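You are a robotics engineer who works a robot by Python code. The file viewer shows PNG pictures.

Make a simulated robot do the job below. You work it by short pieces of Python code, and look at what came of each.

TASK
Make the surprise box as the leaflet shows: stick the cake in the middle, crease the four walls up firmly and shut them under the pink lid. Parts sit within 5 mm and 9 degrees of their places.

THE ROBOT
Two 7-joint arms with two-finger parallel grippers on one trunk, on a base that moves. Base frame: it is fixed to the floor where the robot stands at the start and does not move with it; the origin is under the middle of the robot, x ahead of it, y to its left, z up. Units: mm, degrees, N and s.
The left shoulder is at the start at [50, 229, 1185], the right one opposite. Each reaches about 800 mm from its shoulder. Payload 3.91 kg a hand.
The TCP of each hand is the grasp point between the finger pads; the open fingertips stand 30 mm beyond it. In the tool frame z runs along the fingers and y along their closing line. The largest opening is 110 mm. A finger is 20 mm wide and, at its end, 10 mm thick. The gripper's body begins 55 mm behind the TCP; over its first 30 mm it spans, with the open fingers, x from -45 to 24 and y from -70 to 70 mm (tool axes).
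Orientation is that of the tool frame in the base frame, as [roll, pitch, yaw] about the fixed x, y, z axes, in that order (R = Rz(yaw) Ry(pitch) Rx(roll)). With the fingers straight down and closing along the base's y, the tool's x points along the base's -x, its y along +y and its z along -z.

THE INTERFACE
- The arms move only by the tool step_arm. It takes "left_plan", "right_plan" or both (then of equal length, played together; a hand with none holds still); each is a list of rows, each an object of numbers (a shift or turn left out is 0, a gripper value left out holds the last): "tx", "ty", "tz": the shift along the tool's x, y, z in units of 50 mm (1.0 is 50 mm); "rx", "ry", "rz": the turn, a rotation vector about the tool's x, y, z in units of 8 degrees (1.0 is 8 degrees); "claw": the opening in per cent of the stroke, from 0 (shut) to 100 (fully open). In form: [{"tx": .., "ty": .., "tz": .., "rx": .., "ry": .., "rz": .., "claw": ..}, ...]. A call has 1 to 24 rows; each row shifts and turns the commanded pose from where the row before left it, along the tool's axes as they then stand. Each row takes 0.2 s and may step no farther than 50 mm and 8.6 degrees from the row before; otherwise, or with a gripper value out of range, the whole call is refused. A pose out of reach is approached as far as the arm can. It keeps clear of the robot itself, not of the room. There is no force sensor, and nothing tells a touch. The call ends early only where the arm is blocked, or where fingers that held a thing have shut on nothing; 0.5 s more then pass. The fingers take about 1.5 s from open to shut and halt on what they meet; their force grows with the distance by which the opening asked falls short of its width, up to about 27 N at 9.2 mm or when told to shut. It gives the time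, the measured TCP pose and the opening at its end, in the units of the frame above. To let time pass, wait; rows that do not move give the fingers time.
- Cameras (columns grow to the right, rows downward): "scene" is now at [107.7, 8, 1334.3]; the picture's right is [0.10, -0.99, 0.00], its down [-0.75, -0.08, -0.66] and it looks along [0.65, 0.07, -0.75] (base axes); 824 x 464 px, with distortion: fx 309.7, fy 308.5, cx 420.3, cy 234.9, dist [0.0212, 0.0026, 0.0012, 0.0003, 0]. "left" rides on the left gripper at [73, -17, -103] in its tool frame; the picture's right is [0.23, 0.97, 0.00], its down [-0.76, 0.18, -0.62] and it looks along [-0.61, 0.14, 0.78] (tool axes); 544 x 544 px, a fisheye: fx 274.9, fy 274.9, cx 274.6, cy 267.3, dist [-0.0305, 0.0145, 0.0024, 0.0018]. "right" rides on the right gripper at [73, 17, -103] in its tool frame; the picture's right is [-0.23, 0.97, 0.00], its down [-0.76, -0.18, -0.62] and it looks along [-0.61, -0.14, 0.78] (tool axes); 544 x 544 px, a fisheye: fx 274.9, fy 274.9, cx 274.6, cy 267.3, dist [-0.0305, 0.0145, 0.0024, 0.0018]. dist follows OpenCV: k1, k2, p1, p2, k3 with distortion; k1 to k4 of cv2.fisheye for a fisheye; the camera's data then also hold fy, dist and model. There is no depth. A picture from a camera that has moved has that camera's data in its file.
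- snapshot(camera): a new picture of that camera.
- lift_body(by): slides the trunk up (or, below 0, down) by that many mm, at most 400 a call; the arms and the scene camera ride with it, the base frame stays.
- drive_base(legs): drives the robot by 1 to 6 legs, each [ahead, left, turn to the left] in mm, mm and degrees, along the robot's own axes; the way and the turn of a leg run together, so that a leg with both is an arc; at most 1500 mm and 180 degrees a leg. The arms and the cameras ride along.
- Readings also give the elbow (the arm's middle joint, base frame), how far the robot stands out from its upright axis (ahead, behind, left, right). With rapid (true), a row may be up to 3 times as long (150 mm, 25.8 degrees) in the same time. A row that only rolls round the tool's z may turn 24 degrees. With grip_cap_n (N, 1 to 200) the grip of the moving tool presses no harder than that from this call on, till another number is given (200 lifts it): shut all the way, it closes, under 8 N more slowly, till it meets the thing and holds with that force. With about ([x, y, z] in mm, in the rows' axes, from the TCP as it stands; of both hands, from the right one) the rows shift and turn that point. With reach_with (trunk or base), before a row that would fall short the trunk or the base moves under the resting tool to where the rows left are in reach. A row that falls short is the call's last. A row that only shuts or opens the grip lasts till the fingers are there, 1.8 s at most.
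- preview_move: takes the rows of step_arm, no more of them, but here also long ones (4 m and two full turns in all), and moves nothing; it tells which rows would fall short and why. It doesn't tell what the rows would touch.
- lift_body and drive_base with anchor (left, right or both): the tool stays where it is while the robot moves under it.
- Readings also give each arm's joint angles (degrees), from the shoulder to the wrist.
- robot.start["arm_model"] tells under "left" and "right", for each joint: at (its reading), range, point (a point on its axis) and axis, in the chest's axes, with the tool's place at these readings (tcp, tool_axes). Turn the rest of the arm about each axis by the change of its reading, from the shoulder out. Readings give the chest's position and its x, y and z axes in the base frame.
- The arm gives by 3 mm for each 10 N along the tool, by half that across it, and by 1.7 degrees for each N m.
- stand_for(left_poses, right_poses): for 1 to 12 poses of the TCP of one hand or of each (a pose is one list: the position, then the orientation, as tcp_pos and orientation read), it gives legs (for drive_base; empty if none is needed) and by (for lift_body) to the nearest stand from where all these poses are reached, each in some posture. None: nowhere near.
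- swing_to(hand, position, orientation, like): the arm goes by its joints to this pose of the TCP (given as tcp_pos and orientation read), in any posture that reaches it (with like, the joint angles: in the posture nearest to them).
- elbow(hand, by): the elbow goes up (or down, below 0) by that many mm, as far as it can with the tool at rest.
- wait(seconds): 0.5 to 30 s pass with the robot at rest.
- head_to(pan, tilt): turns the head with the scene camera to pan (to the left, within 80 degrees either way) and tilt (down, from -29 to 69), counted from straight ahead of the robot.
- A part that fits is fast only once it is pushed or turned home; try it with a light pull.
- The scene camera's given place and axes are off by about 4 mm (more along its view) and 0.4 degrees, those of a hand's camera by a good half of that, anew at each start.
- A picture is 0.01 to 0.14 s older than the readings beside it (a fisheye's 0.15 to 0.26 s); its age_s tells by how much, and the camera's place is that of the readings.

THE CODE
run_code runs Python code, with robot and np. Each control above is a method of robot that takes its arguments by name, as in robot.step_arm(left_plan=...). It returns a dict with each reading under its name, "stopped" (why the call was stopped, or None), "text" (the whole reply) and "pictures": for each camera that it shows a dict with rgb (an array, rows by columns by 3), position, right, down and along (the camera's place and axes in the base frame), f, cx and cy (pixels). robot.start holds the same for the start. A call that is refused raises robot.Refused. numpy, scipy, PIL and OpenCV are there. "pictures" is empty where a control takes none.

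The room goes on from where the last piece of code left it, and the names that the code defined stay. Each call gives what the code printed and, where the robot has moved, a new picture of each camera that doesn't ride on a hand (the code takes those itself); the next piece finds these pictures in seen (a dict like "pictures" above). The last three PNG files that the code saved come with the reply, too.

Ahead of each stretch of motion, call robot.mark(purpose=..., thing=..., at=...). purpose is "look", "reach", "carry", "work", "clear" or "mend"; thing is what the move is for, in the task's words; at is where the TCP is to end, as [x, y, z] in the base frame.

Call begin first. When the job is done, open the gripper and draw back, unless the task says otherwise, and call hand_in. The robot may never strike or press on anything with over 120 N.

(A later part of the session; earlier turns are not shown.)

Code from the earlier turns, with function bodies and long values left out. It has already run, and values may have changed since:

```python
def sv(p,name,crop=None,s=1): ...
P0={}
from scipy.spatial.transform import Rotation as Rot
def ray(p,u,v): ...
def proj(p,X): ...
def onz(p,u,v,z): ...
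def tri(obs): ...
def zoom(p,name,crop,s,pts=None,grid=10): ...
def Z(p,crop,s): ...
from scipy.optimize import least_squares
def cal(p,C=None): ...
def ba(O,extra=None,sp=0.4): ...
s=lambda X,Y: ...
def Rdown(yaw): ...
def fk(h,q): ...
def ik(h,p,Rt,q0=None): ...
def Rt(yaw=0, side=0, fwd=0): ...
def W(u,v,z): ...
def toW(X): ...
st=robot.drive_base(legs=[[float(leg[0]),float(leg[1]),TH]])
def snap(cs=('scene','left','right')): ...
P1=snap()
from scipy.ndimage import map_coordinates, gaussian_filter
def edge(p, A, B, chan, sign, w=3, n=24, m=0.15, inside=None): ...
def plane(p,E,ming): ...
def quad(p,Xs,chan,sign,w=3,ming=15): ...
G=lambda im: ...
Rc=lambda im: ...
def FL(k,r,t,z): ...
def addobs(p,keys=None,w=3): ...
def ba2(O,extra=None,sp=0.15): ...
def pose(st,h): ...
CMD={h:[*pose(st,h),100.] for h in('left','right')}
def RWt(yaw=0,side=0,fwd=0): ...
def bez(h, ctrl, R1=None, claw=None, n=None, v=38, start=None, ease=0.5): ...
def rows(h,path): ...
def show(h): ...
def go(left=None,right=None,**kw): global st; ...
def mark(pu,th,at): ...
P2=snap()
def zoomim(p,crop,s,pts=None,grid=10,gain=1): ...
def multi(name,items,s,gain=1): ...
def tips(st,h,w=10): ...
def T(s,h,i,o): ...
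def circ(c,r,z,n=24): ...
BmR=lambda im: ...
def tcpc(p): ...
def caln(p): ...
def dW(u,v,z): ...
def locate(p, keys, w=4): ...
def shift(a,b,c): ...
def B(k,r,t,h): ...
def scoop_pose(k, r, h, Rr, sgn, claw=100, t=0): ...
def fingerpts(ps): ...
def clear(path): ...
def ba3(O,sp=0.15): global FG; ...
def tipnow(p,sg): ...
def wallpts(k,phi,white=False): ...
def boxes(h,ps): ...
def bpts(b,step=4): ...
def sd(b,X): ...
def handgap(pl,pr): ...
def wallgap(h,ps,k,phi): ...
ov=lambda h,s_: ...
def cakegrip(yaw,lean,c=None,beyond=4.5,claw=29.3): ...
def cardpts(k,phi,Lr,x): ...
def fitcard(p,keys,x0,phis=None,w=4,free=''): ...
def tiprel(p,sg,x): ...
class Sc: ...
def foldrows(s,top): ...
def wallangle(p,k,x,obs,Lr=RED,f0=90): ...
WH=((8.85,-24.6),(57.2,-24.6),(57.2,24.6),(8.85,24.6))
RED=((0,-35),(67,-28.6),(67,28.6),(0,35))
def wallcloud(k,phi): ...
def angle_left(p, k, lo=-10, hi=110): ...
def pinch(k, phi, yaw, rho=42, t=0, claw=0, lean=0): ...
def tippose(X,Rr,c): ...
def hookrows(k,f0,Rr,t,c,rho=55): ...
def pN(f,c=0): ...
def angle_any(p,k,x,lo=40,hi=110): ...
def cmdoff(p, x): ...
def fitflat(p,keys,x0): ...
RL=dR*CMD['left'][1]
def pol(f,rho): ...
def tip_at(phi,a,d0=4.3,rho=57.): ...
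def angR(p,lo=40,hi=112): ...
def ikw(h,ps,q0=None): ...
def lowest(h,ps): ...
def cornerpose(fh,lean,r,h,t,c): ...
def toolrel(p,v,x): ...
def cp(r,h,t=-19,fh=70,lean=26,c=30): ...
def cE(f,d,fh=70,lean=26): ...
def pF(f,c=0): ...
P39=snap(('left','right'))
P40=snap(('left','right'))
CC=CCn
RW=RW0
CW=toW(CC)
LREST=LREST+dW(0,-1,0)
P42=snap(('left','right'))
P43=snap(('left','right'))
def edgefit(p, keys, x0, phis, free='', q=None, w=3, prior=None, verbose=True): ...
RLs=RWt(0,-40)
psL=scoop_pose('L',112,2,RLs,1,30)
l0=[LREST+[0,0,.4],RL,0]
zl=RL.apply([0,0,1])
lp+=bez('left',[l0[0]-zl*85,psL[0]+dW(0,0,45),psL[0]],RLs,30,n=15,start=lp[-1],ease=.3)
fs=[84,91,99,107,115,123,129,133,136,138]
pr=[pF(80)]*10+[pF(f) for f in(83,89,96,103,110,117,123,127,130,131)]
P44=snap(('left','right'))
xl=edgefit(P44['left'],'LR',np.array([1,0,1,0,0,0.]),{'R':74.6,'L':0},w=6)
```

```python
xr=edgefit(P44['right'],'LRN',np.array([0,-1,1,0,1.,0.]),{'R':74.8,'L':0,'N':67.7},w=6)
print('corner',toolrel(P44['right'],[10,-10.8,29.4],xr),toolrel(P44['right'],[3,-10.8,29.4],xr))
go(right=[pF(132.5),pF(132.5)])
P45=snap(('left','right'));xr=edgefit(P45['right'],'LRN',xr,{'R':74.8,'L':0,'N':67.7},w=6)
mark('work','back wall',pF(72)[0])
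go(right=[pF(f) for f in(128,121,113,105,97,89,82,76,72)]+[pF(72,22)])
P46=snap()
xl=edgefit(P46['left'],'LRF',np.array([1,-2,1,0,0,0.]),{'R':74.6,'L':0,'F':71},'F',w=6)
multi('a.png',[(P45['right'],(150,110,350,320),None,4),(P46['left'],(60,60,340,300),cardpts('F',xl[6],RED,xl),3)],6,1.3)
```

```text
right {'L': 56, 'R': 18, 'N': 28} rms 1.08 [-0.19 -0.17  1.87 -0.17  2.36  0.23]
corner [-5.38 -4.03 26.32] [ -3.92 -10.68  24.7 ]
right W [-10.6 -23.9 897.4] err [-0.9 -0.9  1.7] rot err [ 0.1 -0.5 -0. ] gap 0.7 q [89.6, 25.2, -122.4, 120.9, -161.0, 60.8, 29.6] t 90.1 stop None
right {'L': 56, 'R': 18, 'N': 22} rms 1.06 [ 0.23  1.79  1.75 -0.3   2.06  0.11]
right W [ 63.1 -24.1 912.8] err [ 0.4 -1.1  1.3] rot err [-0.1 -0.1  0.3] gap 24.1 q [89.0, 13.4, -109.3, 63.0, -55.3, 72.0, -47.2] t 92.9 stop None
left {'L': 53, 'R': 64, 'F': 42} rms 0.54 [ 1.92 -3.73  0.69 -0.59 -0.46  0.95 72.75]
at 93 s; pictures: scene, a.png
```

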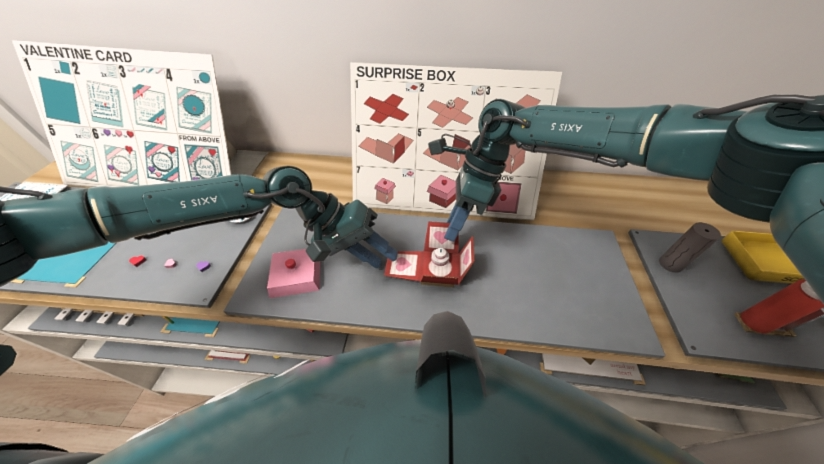

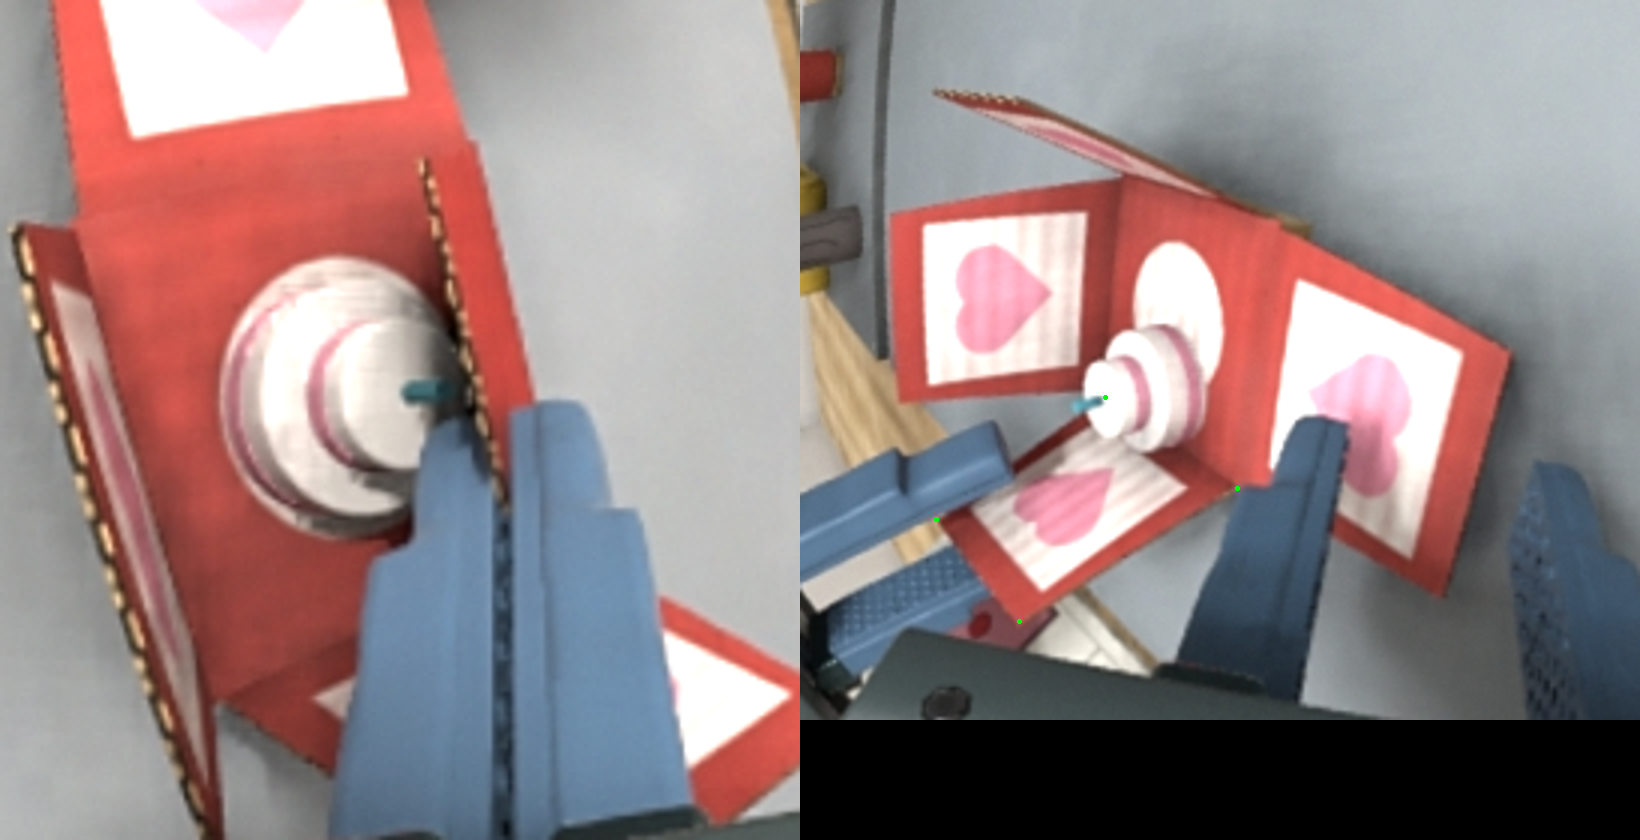

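```python
P46b=snap()
xr=edgefit(P46b['right'],'LRN',np.array([0,-1,1,0,0,1.]),{'R':74.8,'L':0,'N':67.7},'RN',w=6)
multi('a.png',[(P46b['left'],(130,110,230,230),None,8),(P46b['right'],(130,110,340,320),None,5)],6,1.1)
multi('b.png',[(P46b['scene'],(380,205,490,300),None,8),(P45['left'],(130,110,230,230),None,7)],6,1.1)
```

```text
right {'L': 57, 'R': 22, 'N': 64} rms 0.71 [ 0.42 -1.34  1.02 -0.26 -0.34  0.8  74.52 66.44]
at 93 s; pictures: a.png, b.png
```

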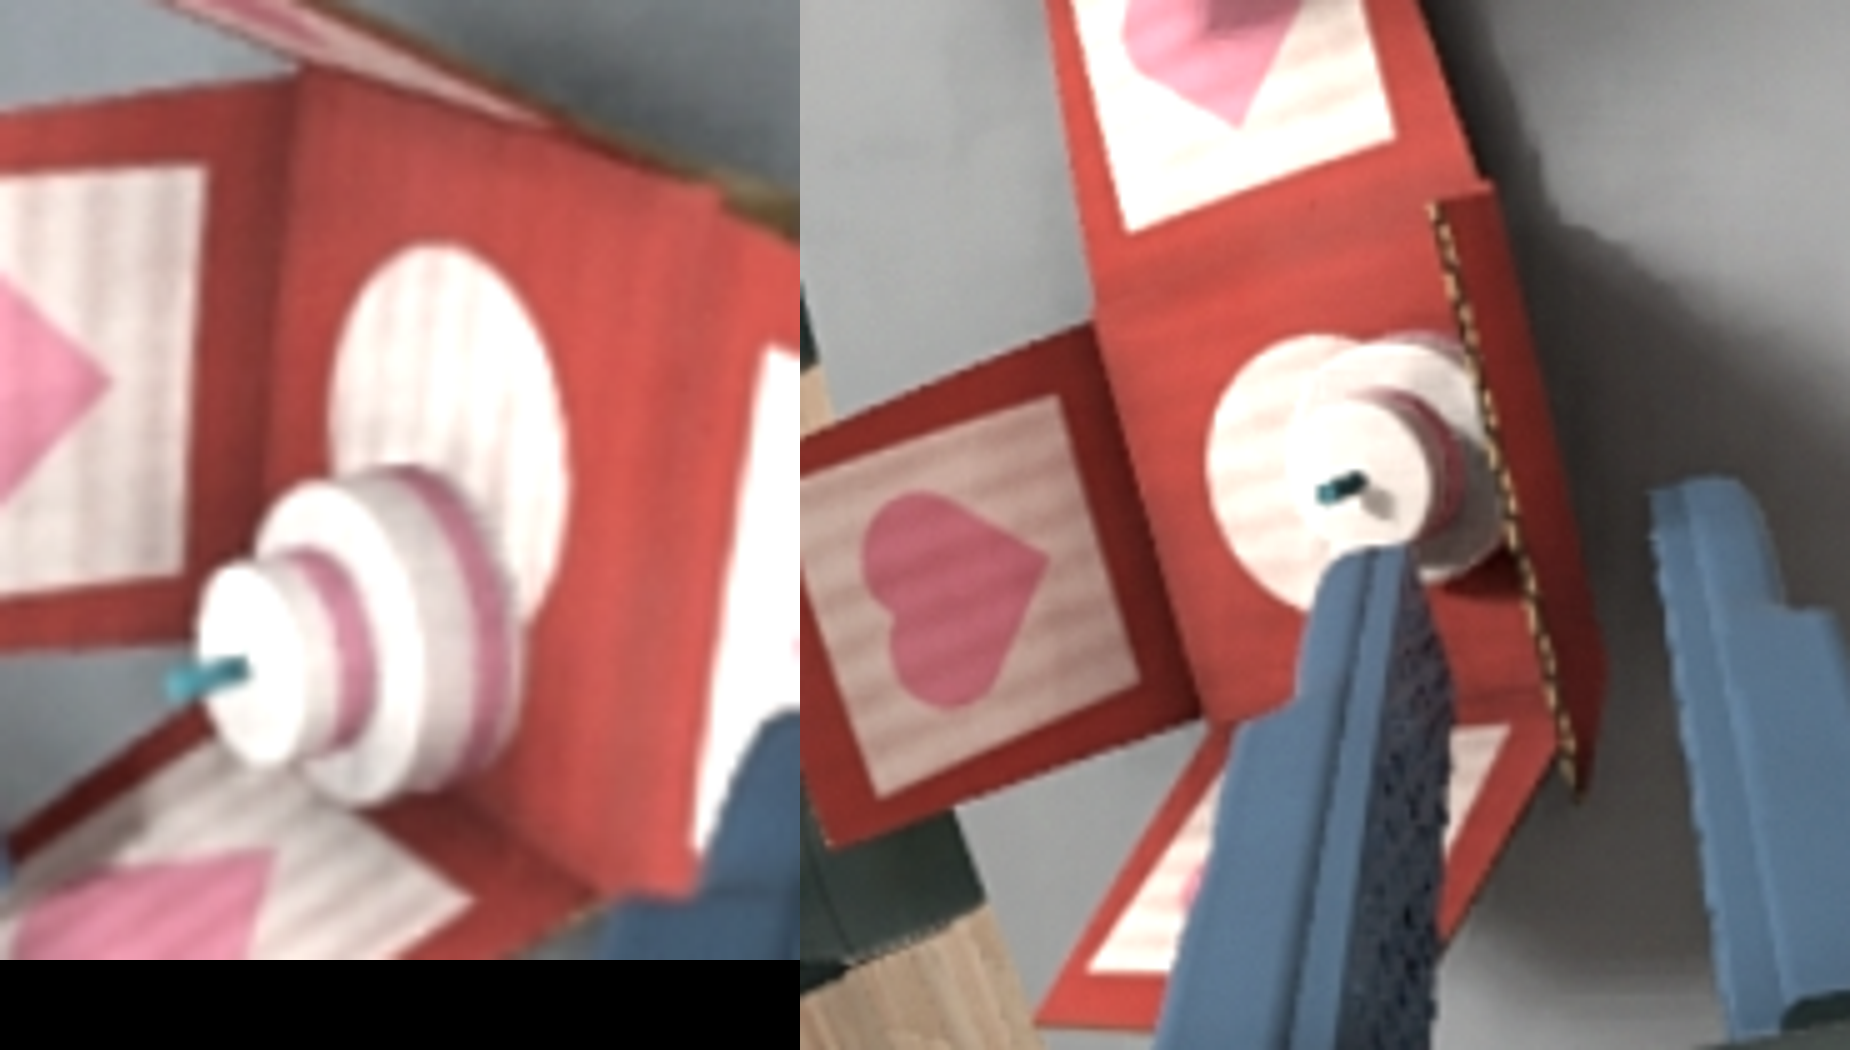

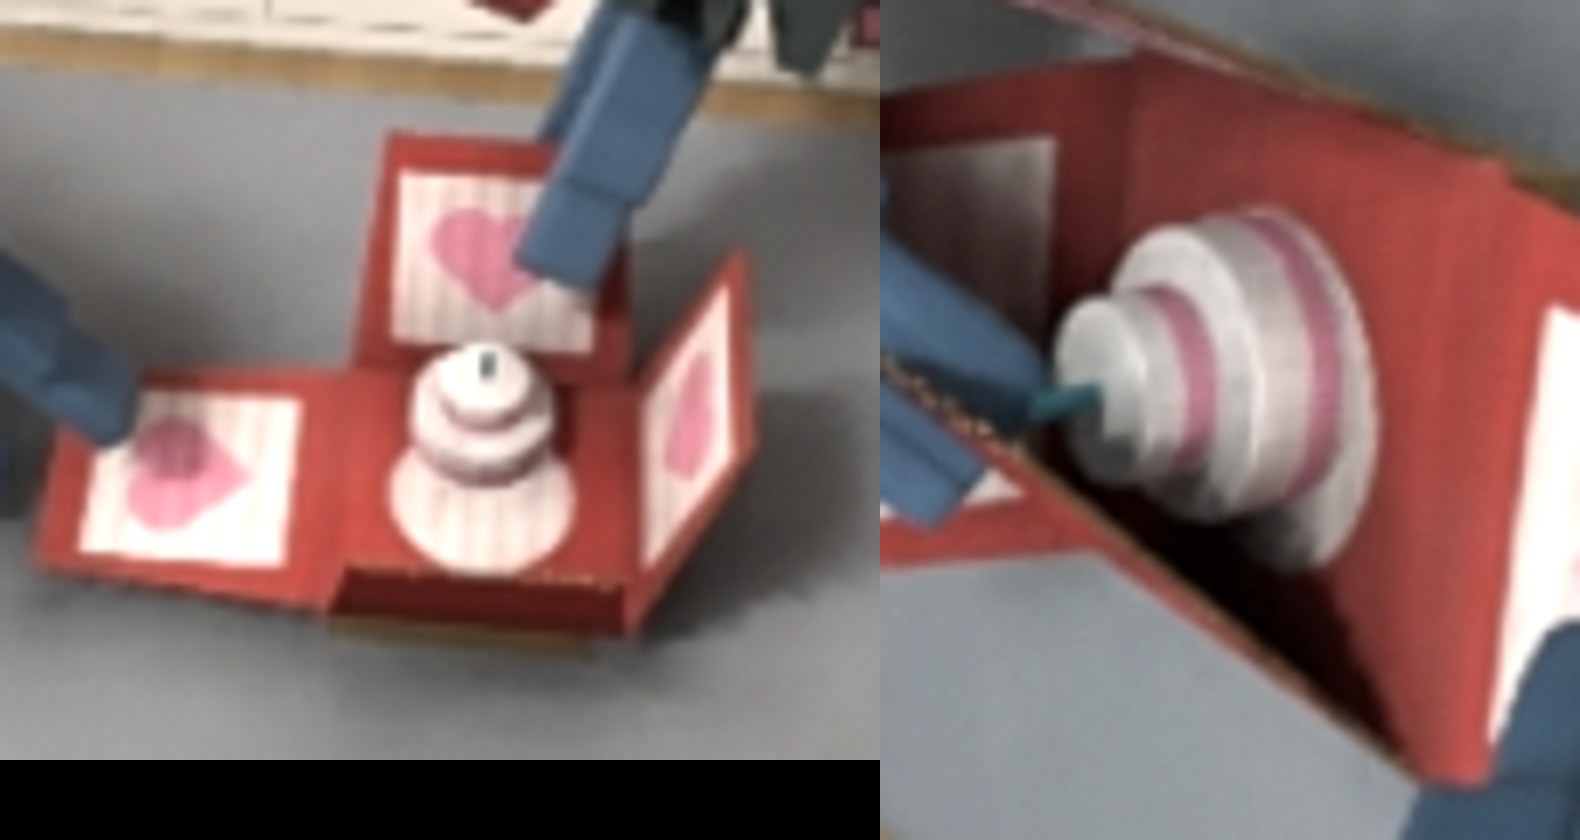

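```python
def oncard(o,x,h):
    p,u,v=o;O,d=ray(cal(p),u,v);Rx=Rot.from_rotvec(np.radians(x[3:6])).inv();O=Rx.apply(toW(O)-CW-x[:3]);d=Rx.apply(RW.inv().apply(d));return O+d*(h-O[2])/d[2]
c1=oncard(Z(P46b['left'],(130,110),8)(243,668),xl,23);c2=oncard(Z(P46b['right'],(130,110),5)(558,482),xr,23);print(c1,c2)
cl=cmdoff(P46b['left'],xl);cr=cmdoff(P46b['right'],xr);print(cl,cr)
ckc=(c1+c2)/2
tg=CC+dW(cl[0]+ckc[0],cl[1]+ckc[1],1+34+24);p0=CMD['left'][0]
lp=bez('left',[p0+dW(0,0,50),tg+dW(0,35,45),tg],RWt(),40,n=15)
def clamp(e,s,h,c,u=0,yaw=0):
    Rr=RWt(-90+yaw,0,-(90-e));return [CC+dW(u,s,h)-Rr.apply([0,0,30]),Rr,c]
pre=clamp(24,-55,14,100);p0=CMD['right'][0];z0=CMD['right'][1].apply([0,0,1])
first=[p0-z0*33,CMD['right'][1],22]
pr=[first]+bez('right',[p0-z0*55+dW(0,-40,0),pre[0]+dW(10,-50,50),pre[0]],pre[1],100,n=14,start=first,ease=.3)
WA={'N':67,'R':74.6,'F':72.7,'L':0}
wg=lambda h,p:min(wallgap(h,p,k,f)[0].item() for k,f in WA.items())
print([handgap(a,b)[0].item() for a,b in zip(lp,pr)]);print([wg('left',p) for p in lp]);print([wg('right',p) for p in pr]);print([lowest('right',p) for p in pr[-2:]+[clamp(20,34,5,70)]])
print(ikw('right',pre,st['right_joint angles']),ikw('right',clamp(20,34,5,70),st['right_joint angles']))
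print(robot.preview_move(left_plan=rows('left',lp+lp[-1:]),right_plan=rows('right',pr+[clamp(20,34,5,100)]))['text'])
for n,o in{'log top':[(P1['scene'],707,231),(P1['right'],124,263.5),(P2['right'],84,340)],'bottle top':[(P0['scene'],680,150),(P1['right'],57.5,229.5)],'bottle foot':[(P1['scene'],752,320),(P1['right'],92,197)]}.items():
    x,e=tri([(cal(p),u,v) for p,u,v in o]);print(n,toW(x)-CW,e)
print('wrist',[(toW(p[0]-p[1].apply([0,0,190]))-CW).round(0).tolist() for p in pr[6:]])
```

```text
[17.99  1.79 23.  ] [19.26  1.22 23.  ]
[ 3.97 -3.59  1.37] [ 1.1  -0.84  0.03]
[101.7, 104.9, 107.3, 107.9, 106.7, 103.6, 99.4, 94.8, 90.2, 84.0, 70.5, 57.4, 45.5, 35.7, 28.6]
[12.9, 16.7, 22.0, 26.8, 32.0, 37.9, 34.7, 31.0, 28.0, 24.9, 21.8, 17.7, 15.2, 13.5, 9.9]
[11.8, 26.5, 23.8, 22.5, 22.8, 23.6, 23.3, 22.0, 20.9, 22.0, 25.2, 26.6, 26.3, 25.1, 20.3]
[(8.9, 'tip1'), (4.9, 'tip-1'), (-8.2, 'body')]
(array([ 54.,  47., -83.,  89., -40.,  42., -92.]), np.float64(0.0), array([ 235., -441., -132.])) (array([ 49.,  34., -79.,  85., -45.,  37., -89.]), np.float64(0.0), array([ 256., -387., -172.]))
every row is in reach
log top [  67.6  -456.24   83.47] [1.5, 0.6, 1.4]
bottle top [ -49.06 -543.7   107.97] [5.2, 5.2]
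bottle foot [ -53.47 -519.37    2.47] [1.1, 1.1]
wrist [[77.0, -206.0, 239.0], [64.0, -223.0, 224.0], [51.0, -237.0, 208.0], [38.0, -248.0, 189.0], [27.0, -255.0, 170.0], [17.0, -258.0, 151.0], [10.0, -259.0, 133.0], [4.0, -258.0, 117.0], [-0.0, -256.0, 103.0]]
at 93 s; pictures: scene
```

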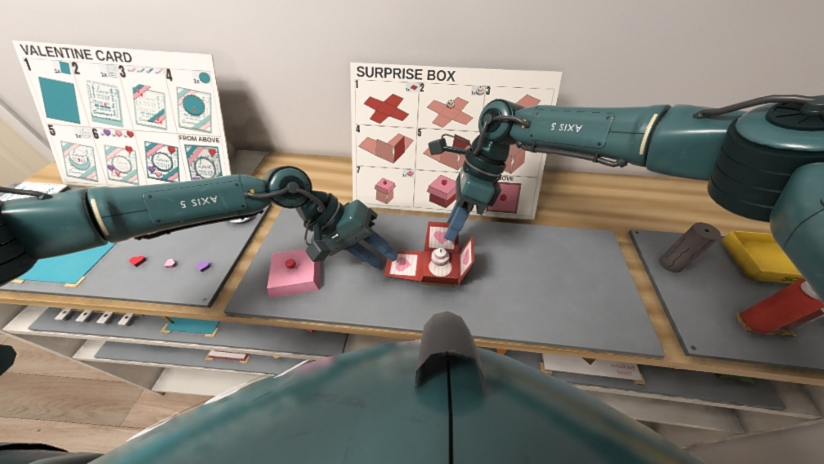

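```python
pre=clamp(24,-66,14,100)
pr=[first]+bez('right',[p0-z0*55+dW(0,-40,0),pre[0]+dW(10,-35,50),pre[0]],pre[1],100,n=14,start=first,ease=.3)
print(min(wg('right',p) for p in pr),handgap([CC+dW(2,-3,34),RWt(),40],pre))
mark('mend','cake',tg);go(left=lp,right=pr)
P47=snap()
xl=edgefit(P47['left'],'LRF',np.array([1.5,-2,1,0,0,1.]),WA,'RF',w=6,prior=.3)
cl=cmdoff(P47['left'],xl);print(cl,'tip centre',toolrel(P47['left'],[0,0,30],xl))
def cw(x,P): return CC+RW.apply(Rot.from_rotvec(np.radians(x[3:6])).apply(P)+x[:3])
c=cw(xl,ckc)
multi('a.png',[(P47['left'],(130,90,400,320),circ(c,10,c[2]),4),(P47['right'],(140,60,420,330),None,3)],6,1.1)
```

```text
11.8 (np.float64(47.9), 'fin-1', 'tip1')
left W [ 24.2  -2.4 903.7] err [-1.6  0.4  0.9] rot err [0.2 0.  0.1] gap 44.0 q [85.5, 11.1, -100.9, 82.1, -92.7, 77.9, -108.1] t 96.9 stop None
right W [  2.  -95.4 871.8] err [-1.2 -1.3  1.8] rot err [-0.2 -0.1  0.2] gap 109.8 q [56.6, 48.6, -86.4, 89.5, -35.8, 42.0, -95.5] t 96.9 stop None
left {'L': 64, 'R': 63, 'F': 22} rms 0.46 [ 1.62 -3.36  2.36 -0.24  0.03  1.14 73.53 70.11]
[ 2.63 -2.09  0.23] tip centre [19.95 -0.41 28.78]
at 97 s; pictures: scene, a.png
```

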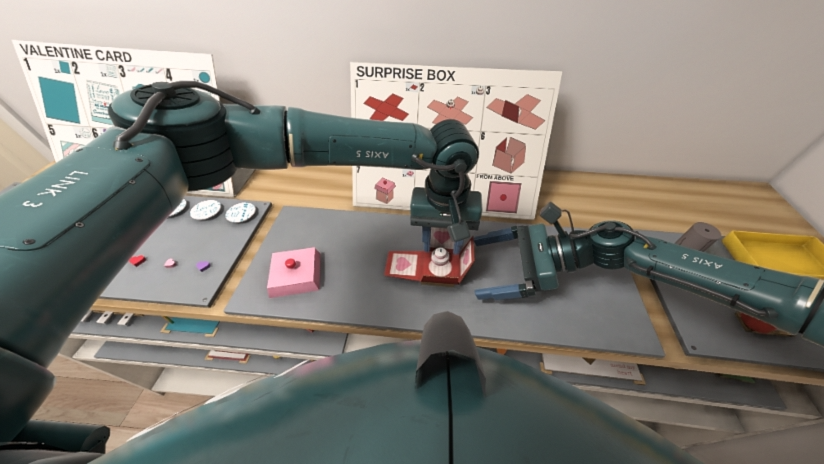

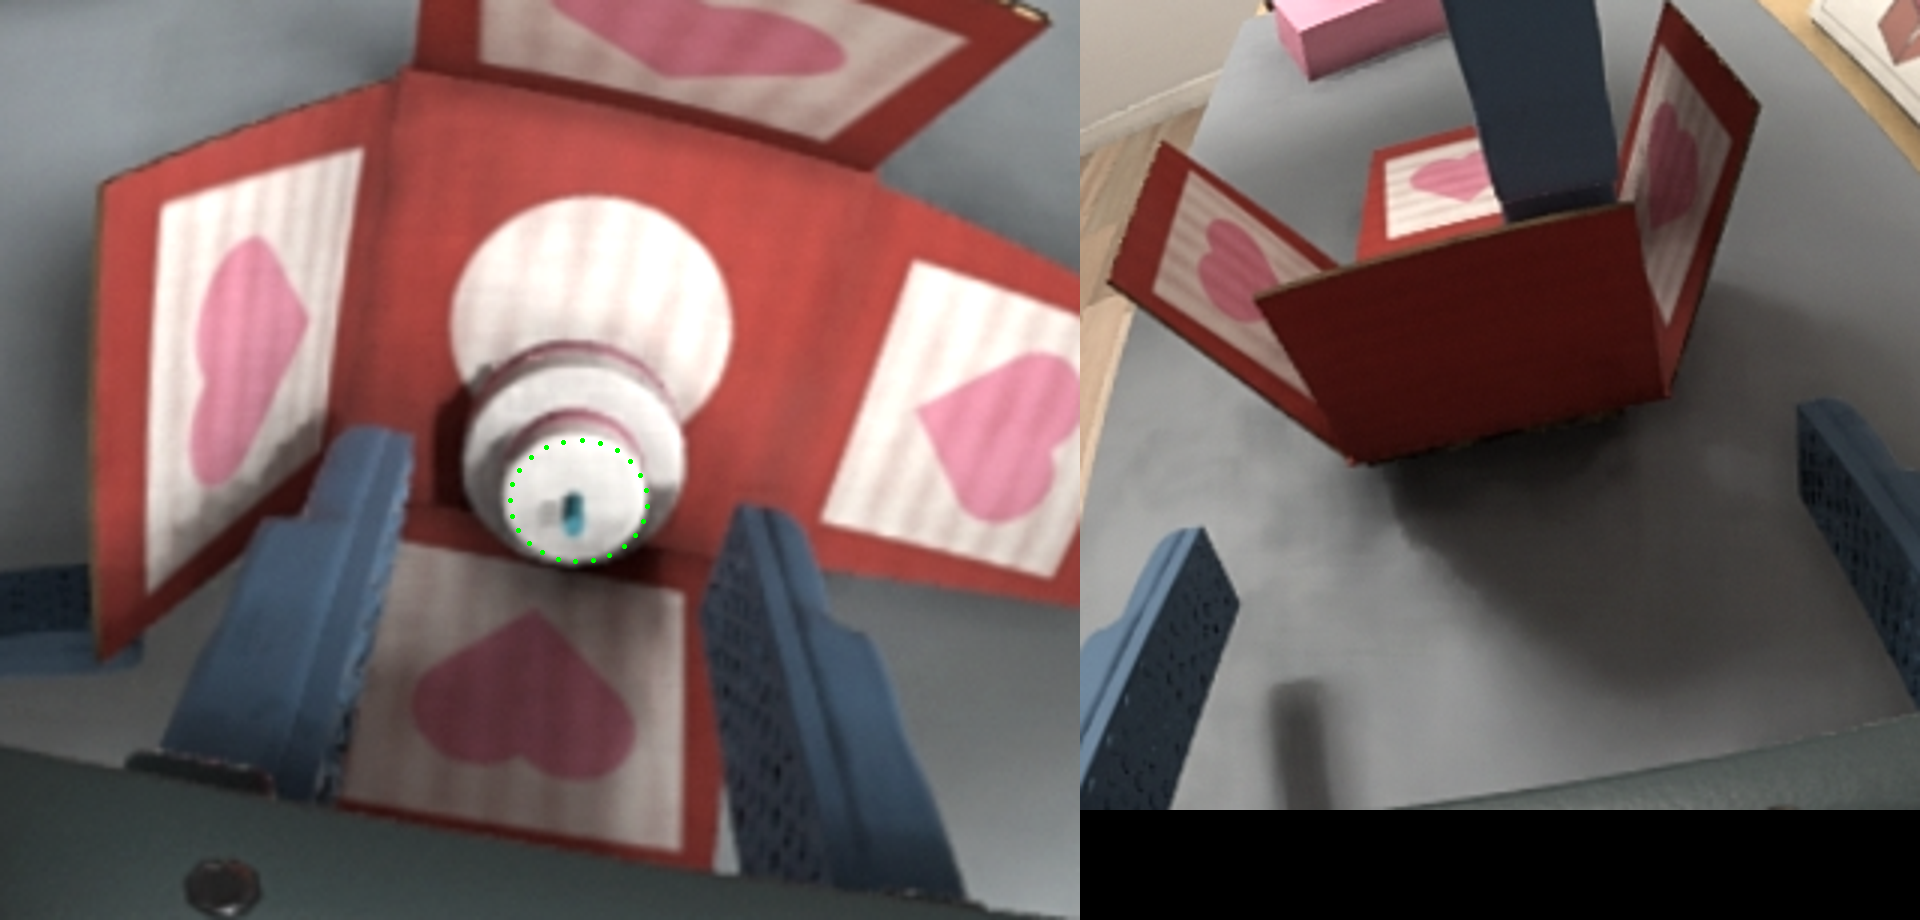

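```python
RV=CMD['left'][1];g=CMD['left'][0]+dW(-1.4,1.2,-25)
mark('mend','cake',g+dW(-18.5,-1.1,0))
path=bez('left',[g],n=3)+[[g,RV,0]]
go(left=path,grip_cap_n=18)
path=[[g+dW(*d),RV,0] for d in((-1,0,10),(-5,-.3,22),(-13,-.8,25),(-18,-1.1,17),(-18.5,-1.1,8))]
go(left=path)
P48=snap(('left','right'))
WA.update(R=74,F=71.5)
xl=edgefit(P48['left'],'LRF',xl[:6],WA,'RF',w=6,prior=.3)
print('tip centre',toolrel(P48['left'],[0,0,30],xl))
c=cw(xl,[0,0,31])
multi('a.png',[(P48['left'],(130,90,400,320),circ(c,10,c[2]),4),(P48['right'],(140,60,420,330),None,3)],6,1.1)
```

```text
left W [ 23.9  -1.  877.2] err [-0.4  0.6 -0.6] rot err [0.2 0.  0.1] gap 32.4 q [83.1, 10.8, -102.4, 81.1, -94.7, 75.6, -108.3] t 98.8 stop None
left W [  3.5  -1.9 885.3] err [-2.4  0.9 -0.5] rot err [0.2 0.  0.1] gap 32.4 q [84.0, 12.1, -102.3, 86.5, -95.2, 76.3, -104.2] t 100.2 stop None
left {'L': 57, 'R': 54, 'F': 21} rms 0.47 [ 1.82 -1.73 -1.57  0.04  0.12  1.09 73.56 68.76]
tip centre [-1.1   0.4  14.19]
at 100 s; pictures: scene, a.png
```

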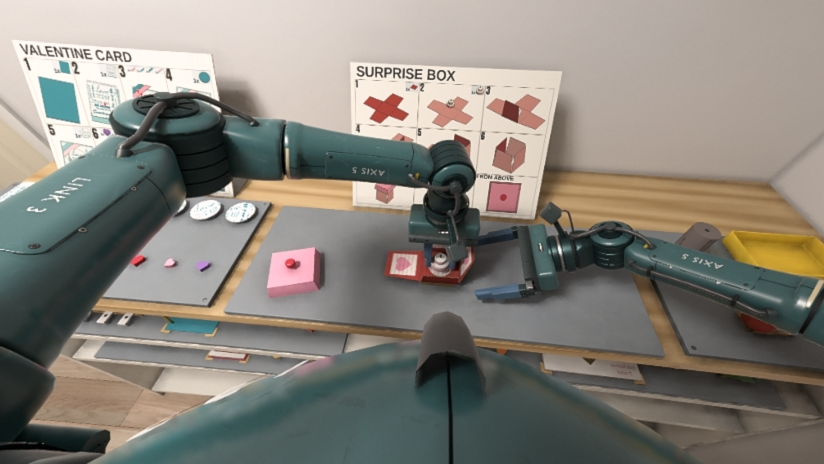

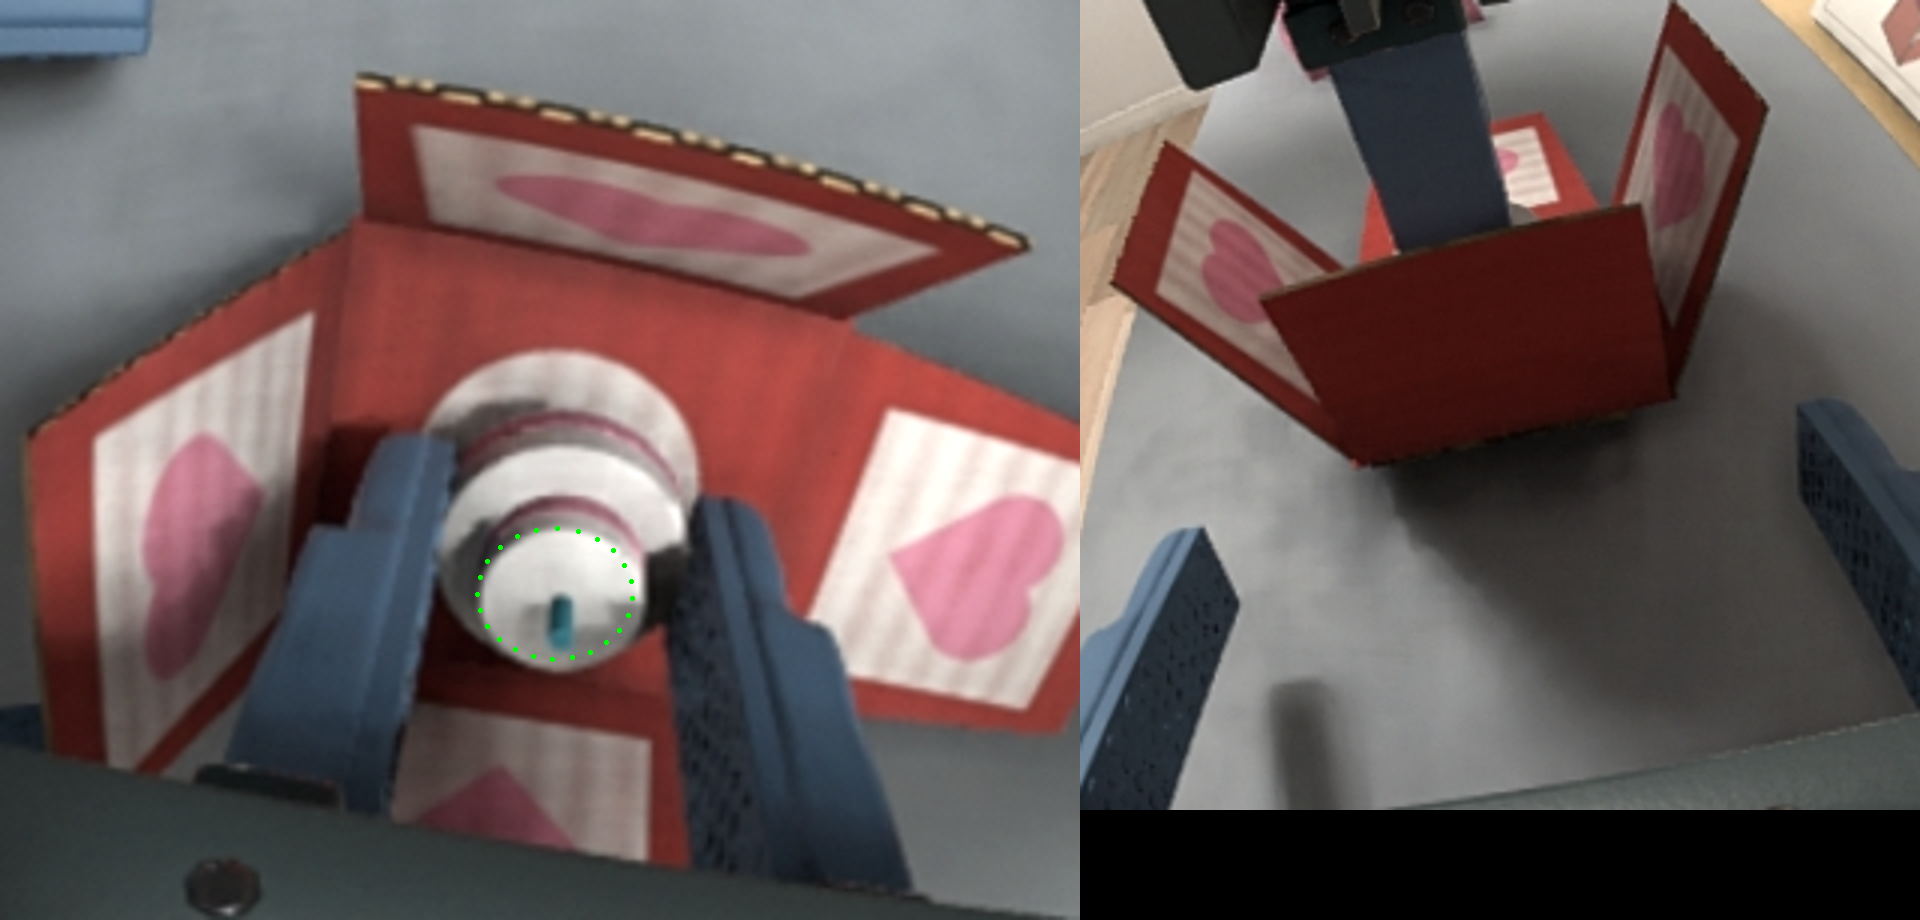

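```python
g0=CMD['left'][0]+dW(.3,-.5,-8)
mark('mend','cake',g0)
go(left=[[g0+[0,0,z],RV,0] for z in(4,1,-2,-5.5,-5.5,-5.5,-5.5,-5.5,-5.5)])
P49=snap(('left','right'))
go(left=[[g0+[0,0,z],RV,0] for z in(-1,1.5,4)])
P50=snap()
for P in(P49,P50):
    x=edgefit(P['left'],'LRF',xl[:6],WA,'RF',w=7,prior=.3);print('tip centre',toolrel(P['left'],[0,0,30],x))
print('card in left cam',shift(P49['left'],P50['left'],(345,200,400,265)),'card in right cam',shift(P49['right'],P50['right'],(160,115,215,185)),shift(P48['right'],P49['right'],(160,115,215,185)))
multi('a.png',[(P49['right'],(140,50,390,240),None,3),(P50['right'],(140,50,390,240),None,3)],6,1.3)
c=cw(x,[0,0,23]);multi('b.png',[(P50['left'],(130,90,400,320),circ(c,10,c[2]),4)],6,1.1)
```

```text
left W [  4.8  -2.7 876.8] err [-1.4  0.5  4.5] rot err [ 0.2 -0.1  0.1] gap 32.4 q [83.1, 11.6, -102.8, 85.3, -95.7, 75.6, -104.6] t 102.0 stop None
left W [  4.9  -2.7 880.3] err [-1.2  0.5 -1.5] rot err [0.2 0.  0.1] gap 32.4 q [83.6, 12.0, -102.5, 86.0, -95.4, 76.0, -104.5] t 102.9 stop None
left {'L': 56, 'R': 42, 'F': 18} rms 0.43 [ 2.07 -3.91  0.92  0.02  0.17  1.19 73.5  68.13]
tip centre [-0.48 -0.71  2.81]
left {'L': 56, 'R': 42, 'F': 19} rms 0.42 [ 1.31 -1.33  6.36  0.04  0.14  1.25 73.47 68.26]
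tip centre [-0.44 -0.81  2.87]
card in left cam [-0.1  -0.05] card in right cam [-3.6  -2.51] [1.13 0.26]
at 103 s; pictures: scene, a.png, b.png
```

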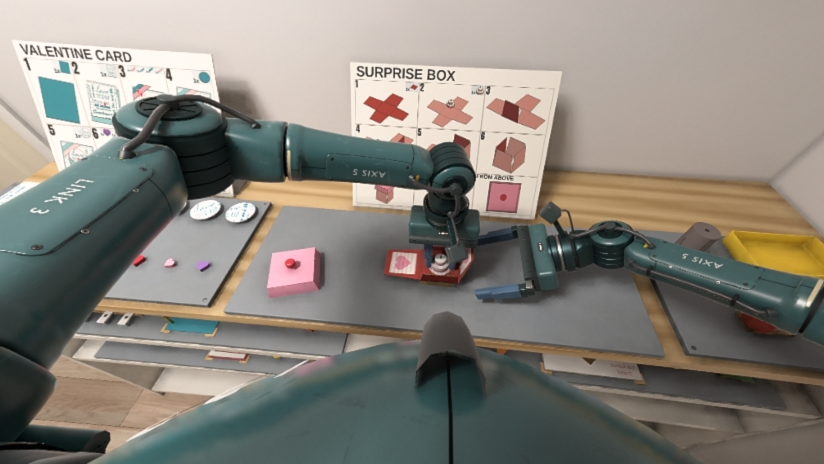

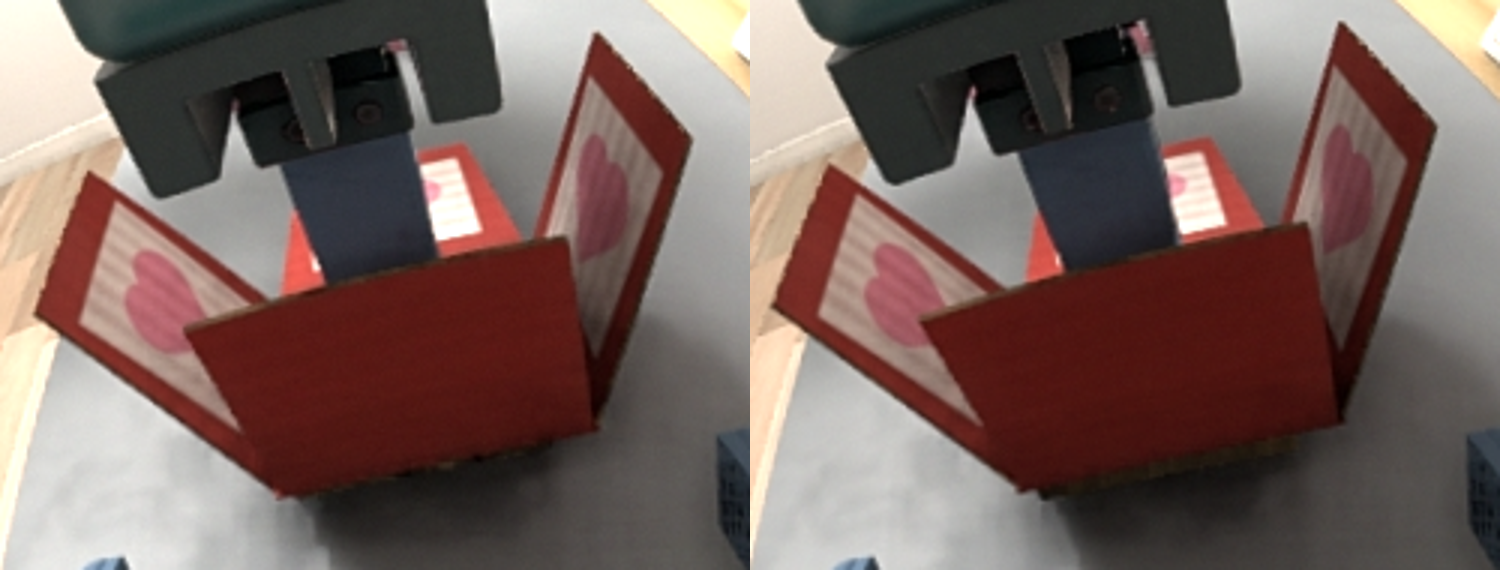

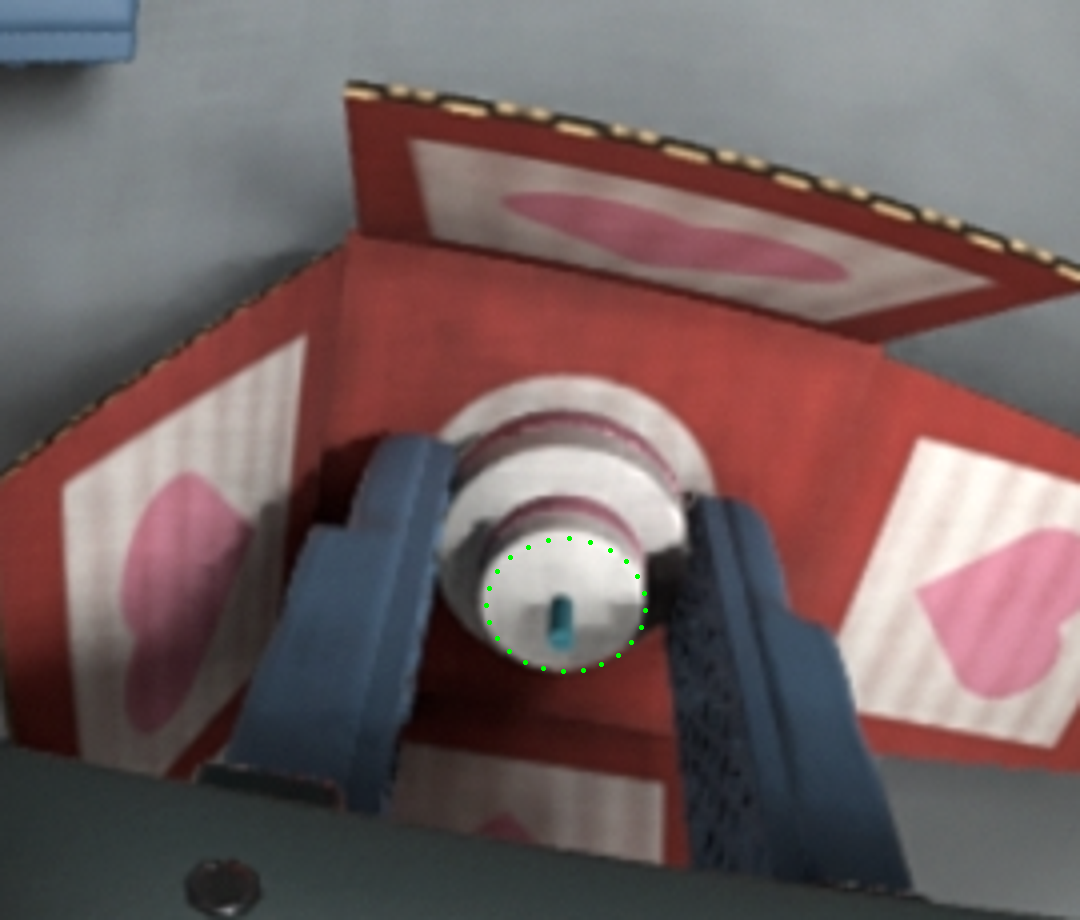

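```python
RV2=Rot.from_euler('z',-1.1,degrees=True)*RV;g1=g0+dW(-1.8,2,.3)
mark('mend','cake',g1)
go(left=[[g1+[0,0,2],RV2,0],[g1,RV2,0],[g1,RV2,0],[g1,RV2,38]])
psL=scoop_pose('L',112,1,RLs,1,24);psL[0]=psL[0]+dW(2,0,.5)
lp=bez('left',[g1+[0,0,36]],n=2,ease=0);lp+=bez('left',[g1+dW(0,25,55),psL[0]+dW(0,0,45),psL[0]],RLs,24,n=9,start=lp[-1],ease=.3)
c1=clamp(20,-30,4.5,100,u=-.5)
pr=[CMD['right']]*6+bez('right',[c1[0]],c1[1],n=5)
WA.update(R=73.5,F=70.5)
print([handgap(a,b)[0].item() for a,b in zip(lp,pr)]);print([wg('left',p) for p in lp]);print([wg('right',p) for p in pr])
assert min(wg('left',p) for p in lp)>3
mark('reach','left wall',psL[0]);go(left=lp,right=pr,grip_cap_n=200)
P51=snap()
xl=edgefit(P51['left'],'LRF',np.array([0,-1,1,0,0,0.]),WA,'RF',w=6,prior=.3);xr=edgefit(P51['right'],'LNF',np.array([0,0,1,0,0,0.]),WA,'NF',w=6,prior=.3)
print('left tip',tiprel(P51['left'],1,xl),'right tip centre',toolrel(P51['right'],[0,0,30],xr),'palm edge',toolrel(P51['right'],[24,0,-55],xr))
multi('a.png',[(P51['left'],(40,60,360,320),None,3),(P51['right'],(120,60,420,330),None,3)],6,1.1)
```

```text
left W [  2.4  -0.3 878.8] err [-1.9  0.9  0.7] rot err [0.1 0.1 0.1] gap 41.4 q [83.3, 12.3, -102.8, 86.5, -95.8, 75.6, -105.2] t 104.0 stop None
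[53.8, 56.5, 69.3, 80.2, 92.7, 106.2, 115.5, 121.4, 123.9, 122.6, 118.4]
[11.0, 16.1, 34.6, 39.3, 41.3, 41.7, 36.6, 29.2, 21.1, 14.5, 7.4]
[29.0, 29.0, 29.0, 29.0, 29.0, 29.0, 25.6, 18.6, 12.7, 11.2, 11.1]
left W [  3.4 120.  875. ] err [-1.8  0.3 -1.6] rot err [0.2 0.  0. ] gap 26.4 q [66.3, 50.1, -88.4, 98.5, -74.7, 48.3, -145.8] t 106.8 stop None
right W [  0.5 -60.5 859.6] err [-2.1 -1.6  1. ] rot err [-0.1 -0.1  0.2] gap 109.8 q [52.4, 43.2, -83.7, 86.2, -33.8, 40.7, -99.2] t 106.8 stop None
left {'L': 55, 'R': 56, 'F': 54} rms 0.59 [-1.07 -2.1   0.09 -0.64 -0.2  -0.03 74.89 72.61]
right {'L': 44, 'N': 40, 'F': 50} rms 1.91 [-1.98  2.41  0.78 -0.12 -0.01 -0.11 66.67 71.59]
left tip [  1.02 113.09   0.81] right tip centre [ -0.67 -33.06   3.94] palm edge [  -0.32 -104.74   55.53]
at 107 s; pictures: scene, a.png
```

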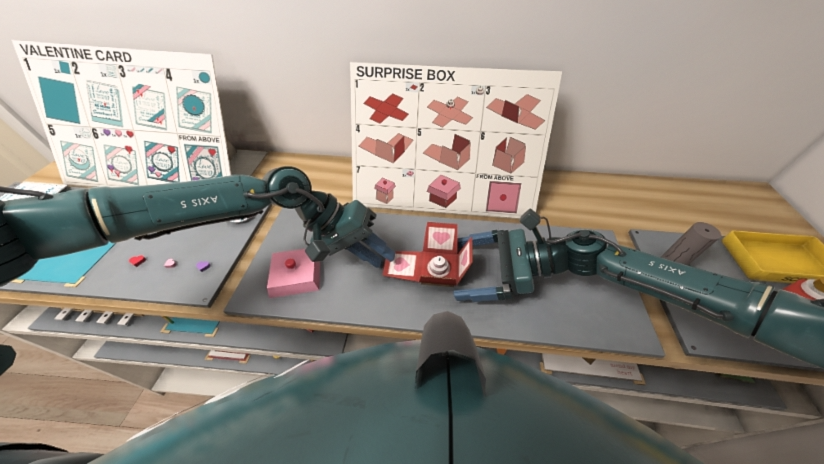

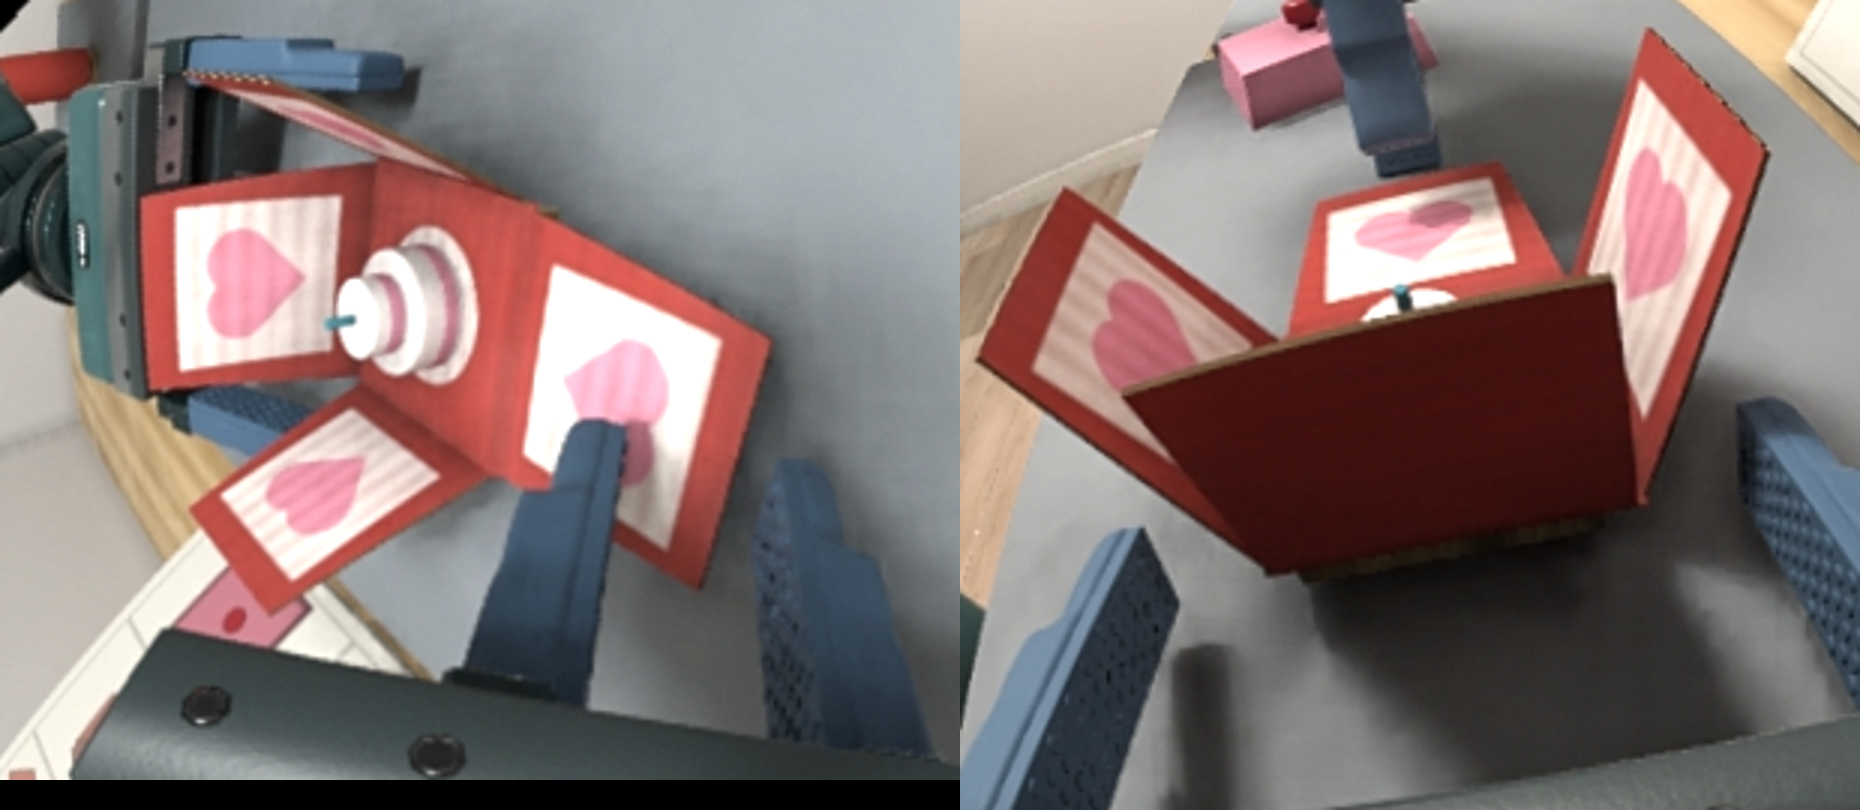

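```python
sL=Sc('left','L',40,1,(113.0,.6,-1.0))
lp=[sL.at(109,-3),sL.at(105,-5.2),sL.at(101.8,-5.2)]
c0=CMD['right'][0].copy();RC=CMD['right'][1]
pr=[[c0+dW(-.5,d,0),RC,100] for d in(8,22,36,46,52,57,61,63)]
mark('work','right wall',pr[-1][0]);go(left=lp,right=pr)
P52=snap()
xl=edgefit(P52['left'],'LRF',xl[:6],{**WA,'R':86},'RF',w=7,prior=2);xr=edgefit(P52['right'],'LNF',xr[:6],WA,'NF',w=7,prior=2)
print('left tip',tiprel(P52['left'],1,xl),'right tip centre',toolrel(P52['right'],[0,0,30],xr),'palm edge',toolrel(P52['right'],[24,0,-55],xr))
multi('a.png',[(P52['left'],(20,30,380,320),cardpts('R',90,RED,xl),3),(P52['right'],(100,60,420,380),cardpts('R',90,RED,xr),3)],6,1.1)
```

```text
left W [  2.3 109.3 870.8] err [-1.9  0.7  0. ] rot err [0.2 0.  0.1] gap 26.4 q [66.1, 48.5, -88.9, 98.3, -76.2, 47.4, -144.1] t 108.7 stop None
right W [  2.9   3.8 858.8] err [ 0.8 -0.3  0.2] rot err [-0.2 -0.1  0. ] gap 109.8 q [55.0, 35.1, -87.7, 85.1, -35.1, 33.6, -95.5] t 108.7 stop None
left {'L': 55, 'R': 56, 'F': 62} rms 0.67 [-0.51 -0.79  1.8  -0.46 -0.3   0.39 86.46 72.93]
right {'L': 55, 'N': 52, 'F': 58} rms 1.13 [-2.25  2.77  2.45 -0.15 -0.17  0.22 67.1  71.49]
left tip [  0.25 101.09  -5.55] right tip centre [ 0.29 30.46  2.94] palm edge [  0.12 -41.16  54.63]
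at 109 s; pictures: scene
```

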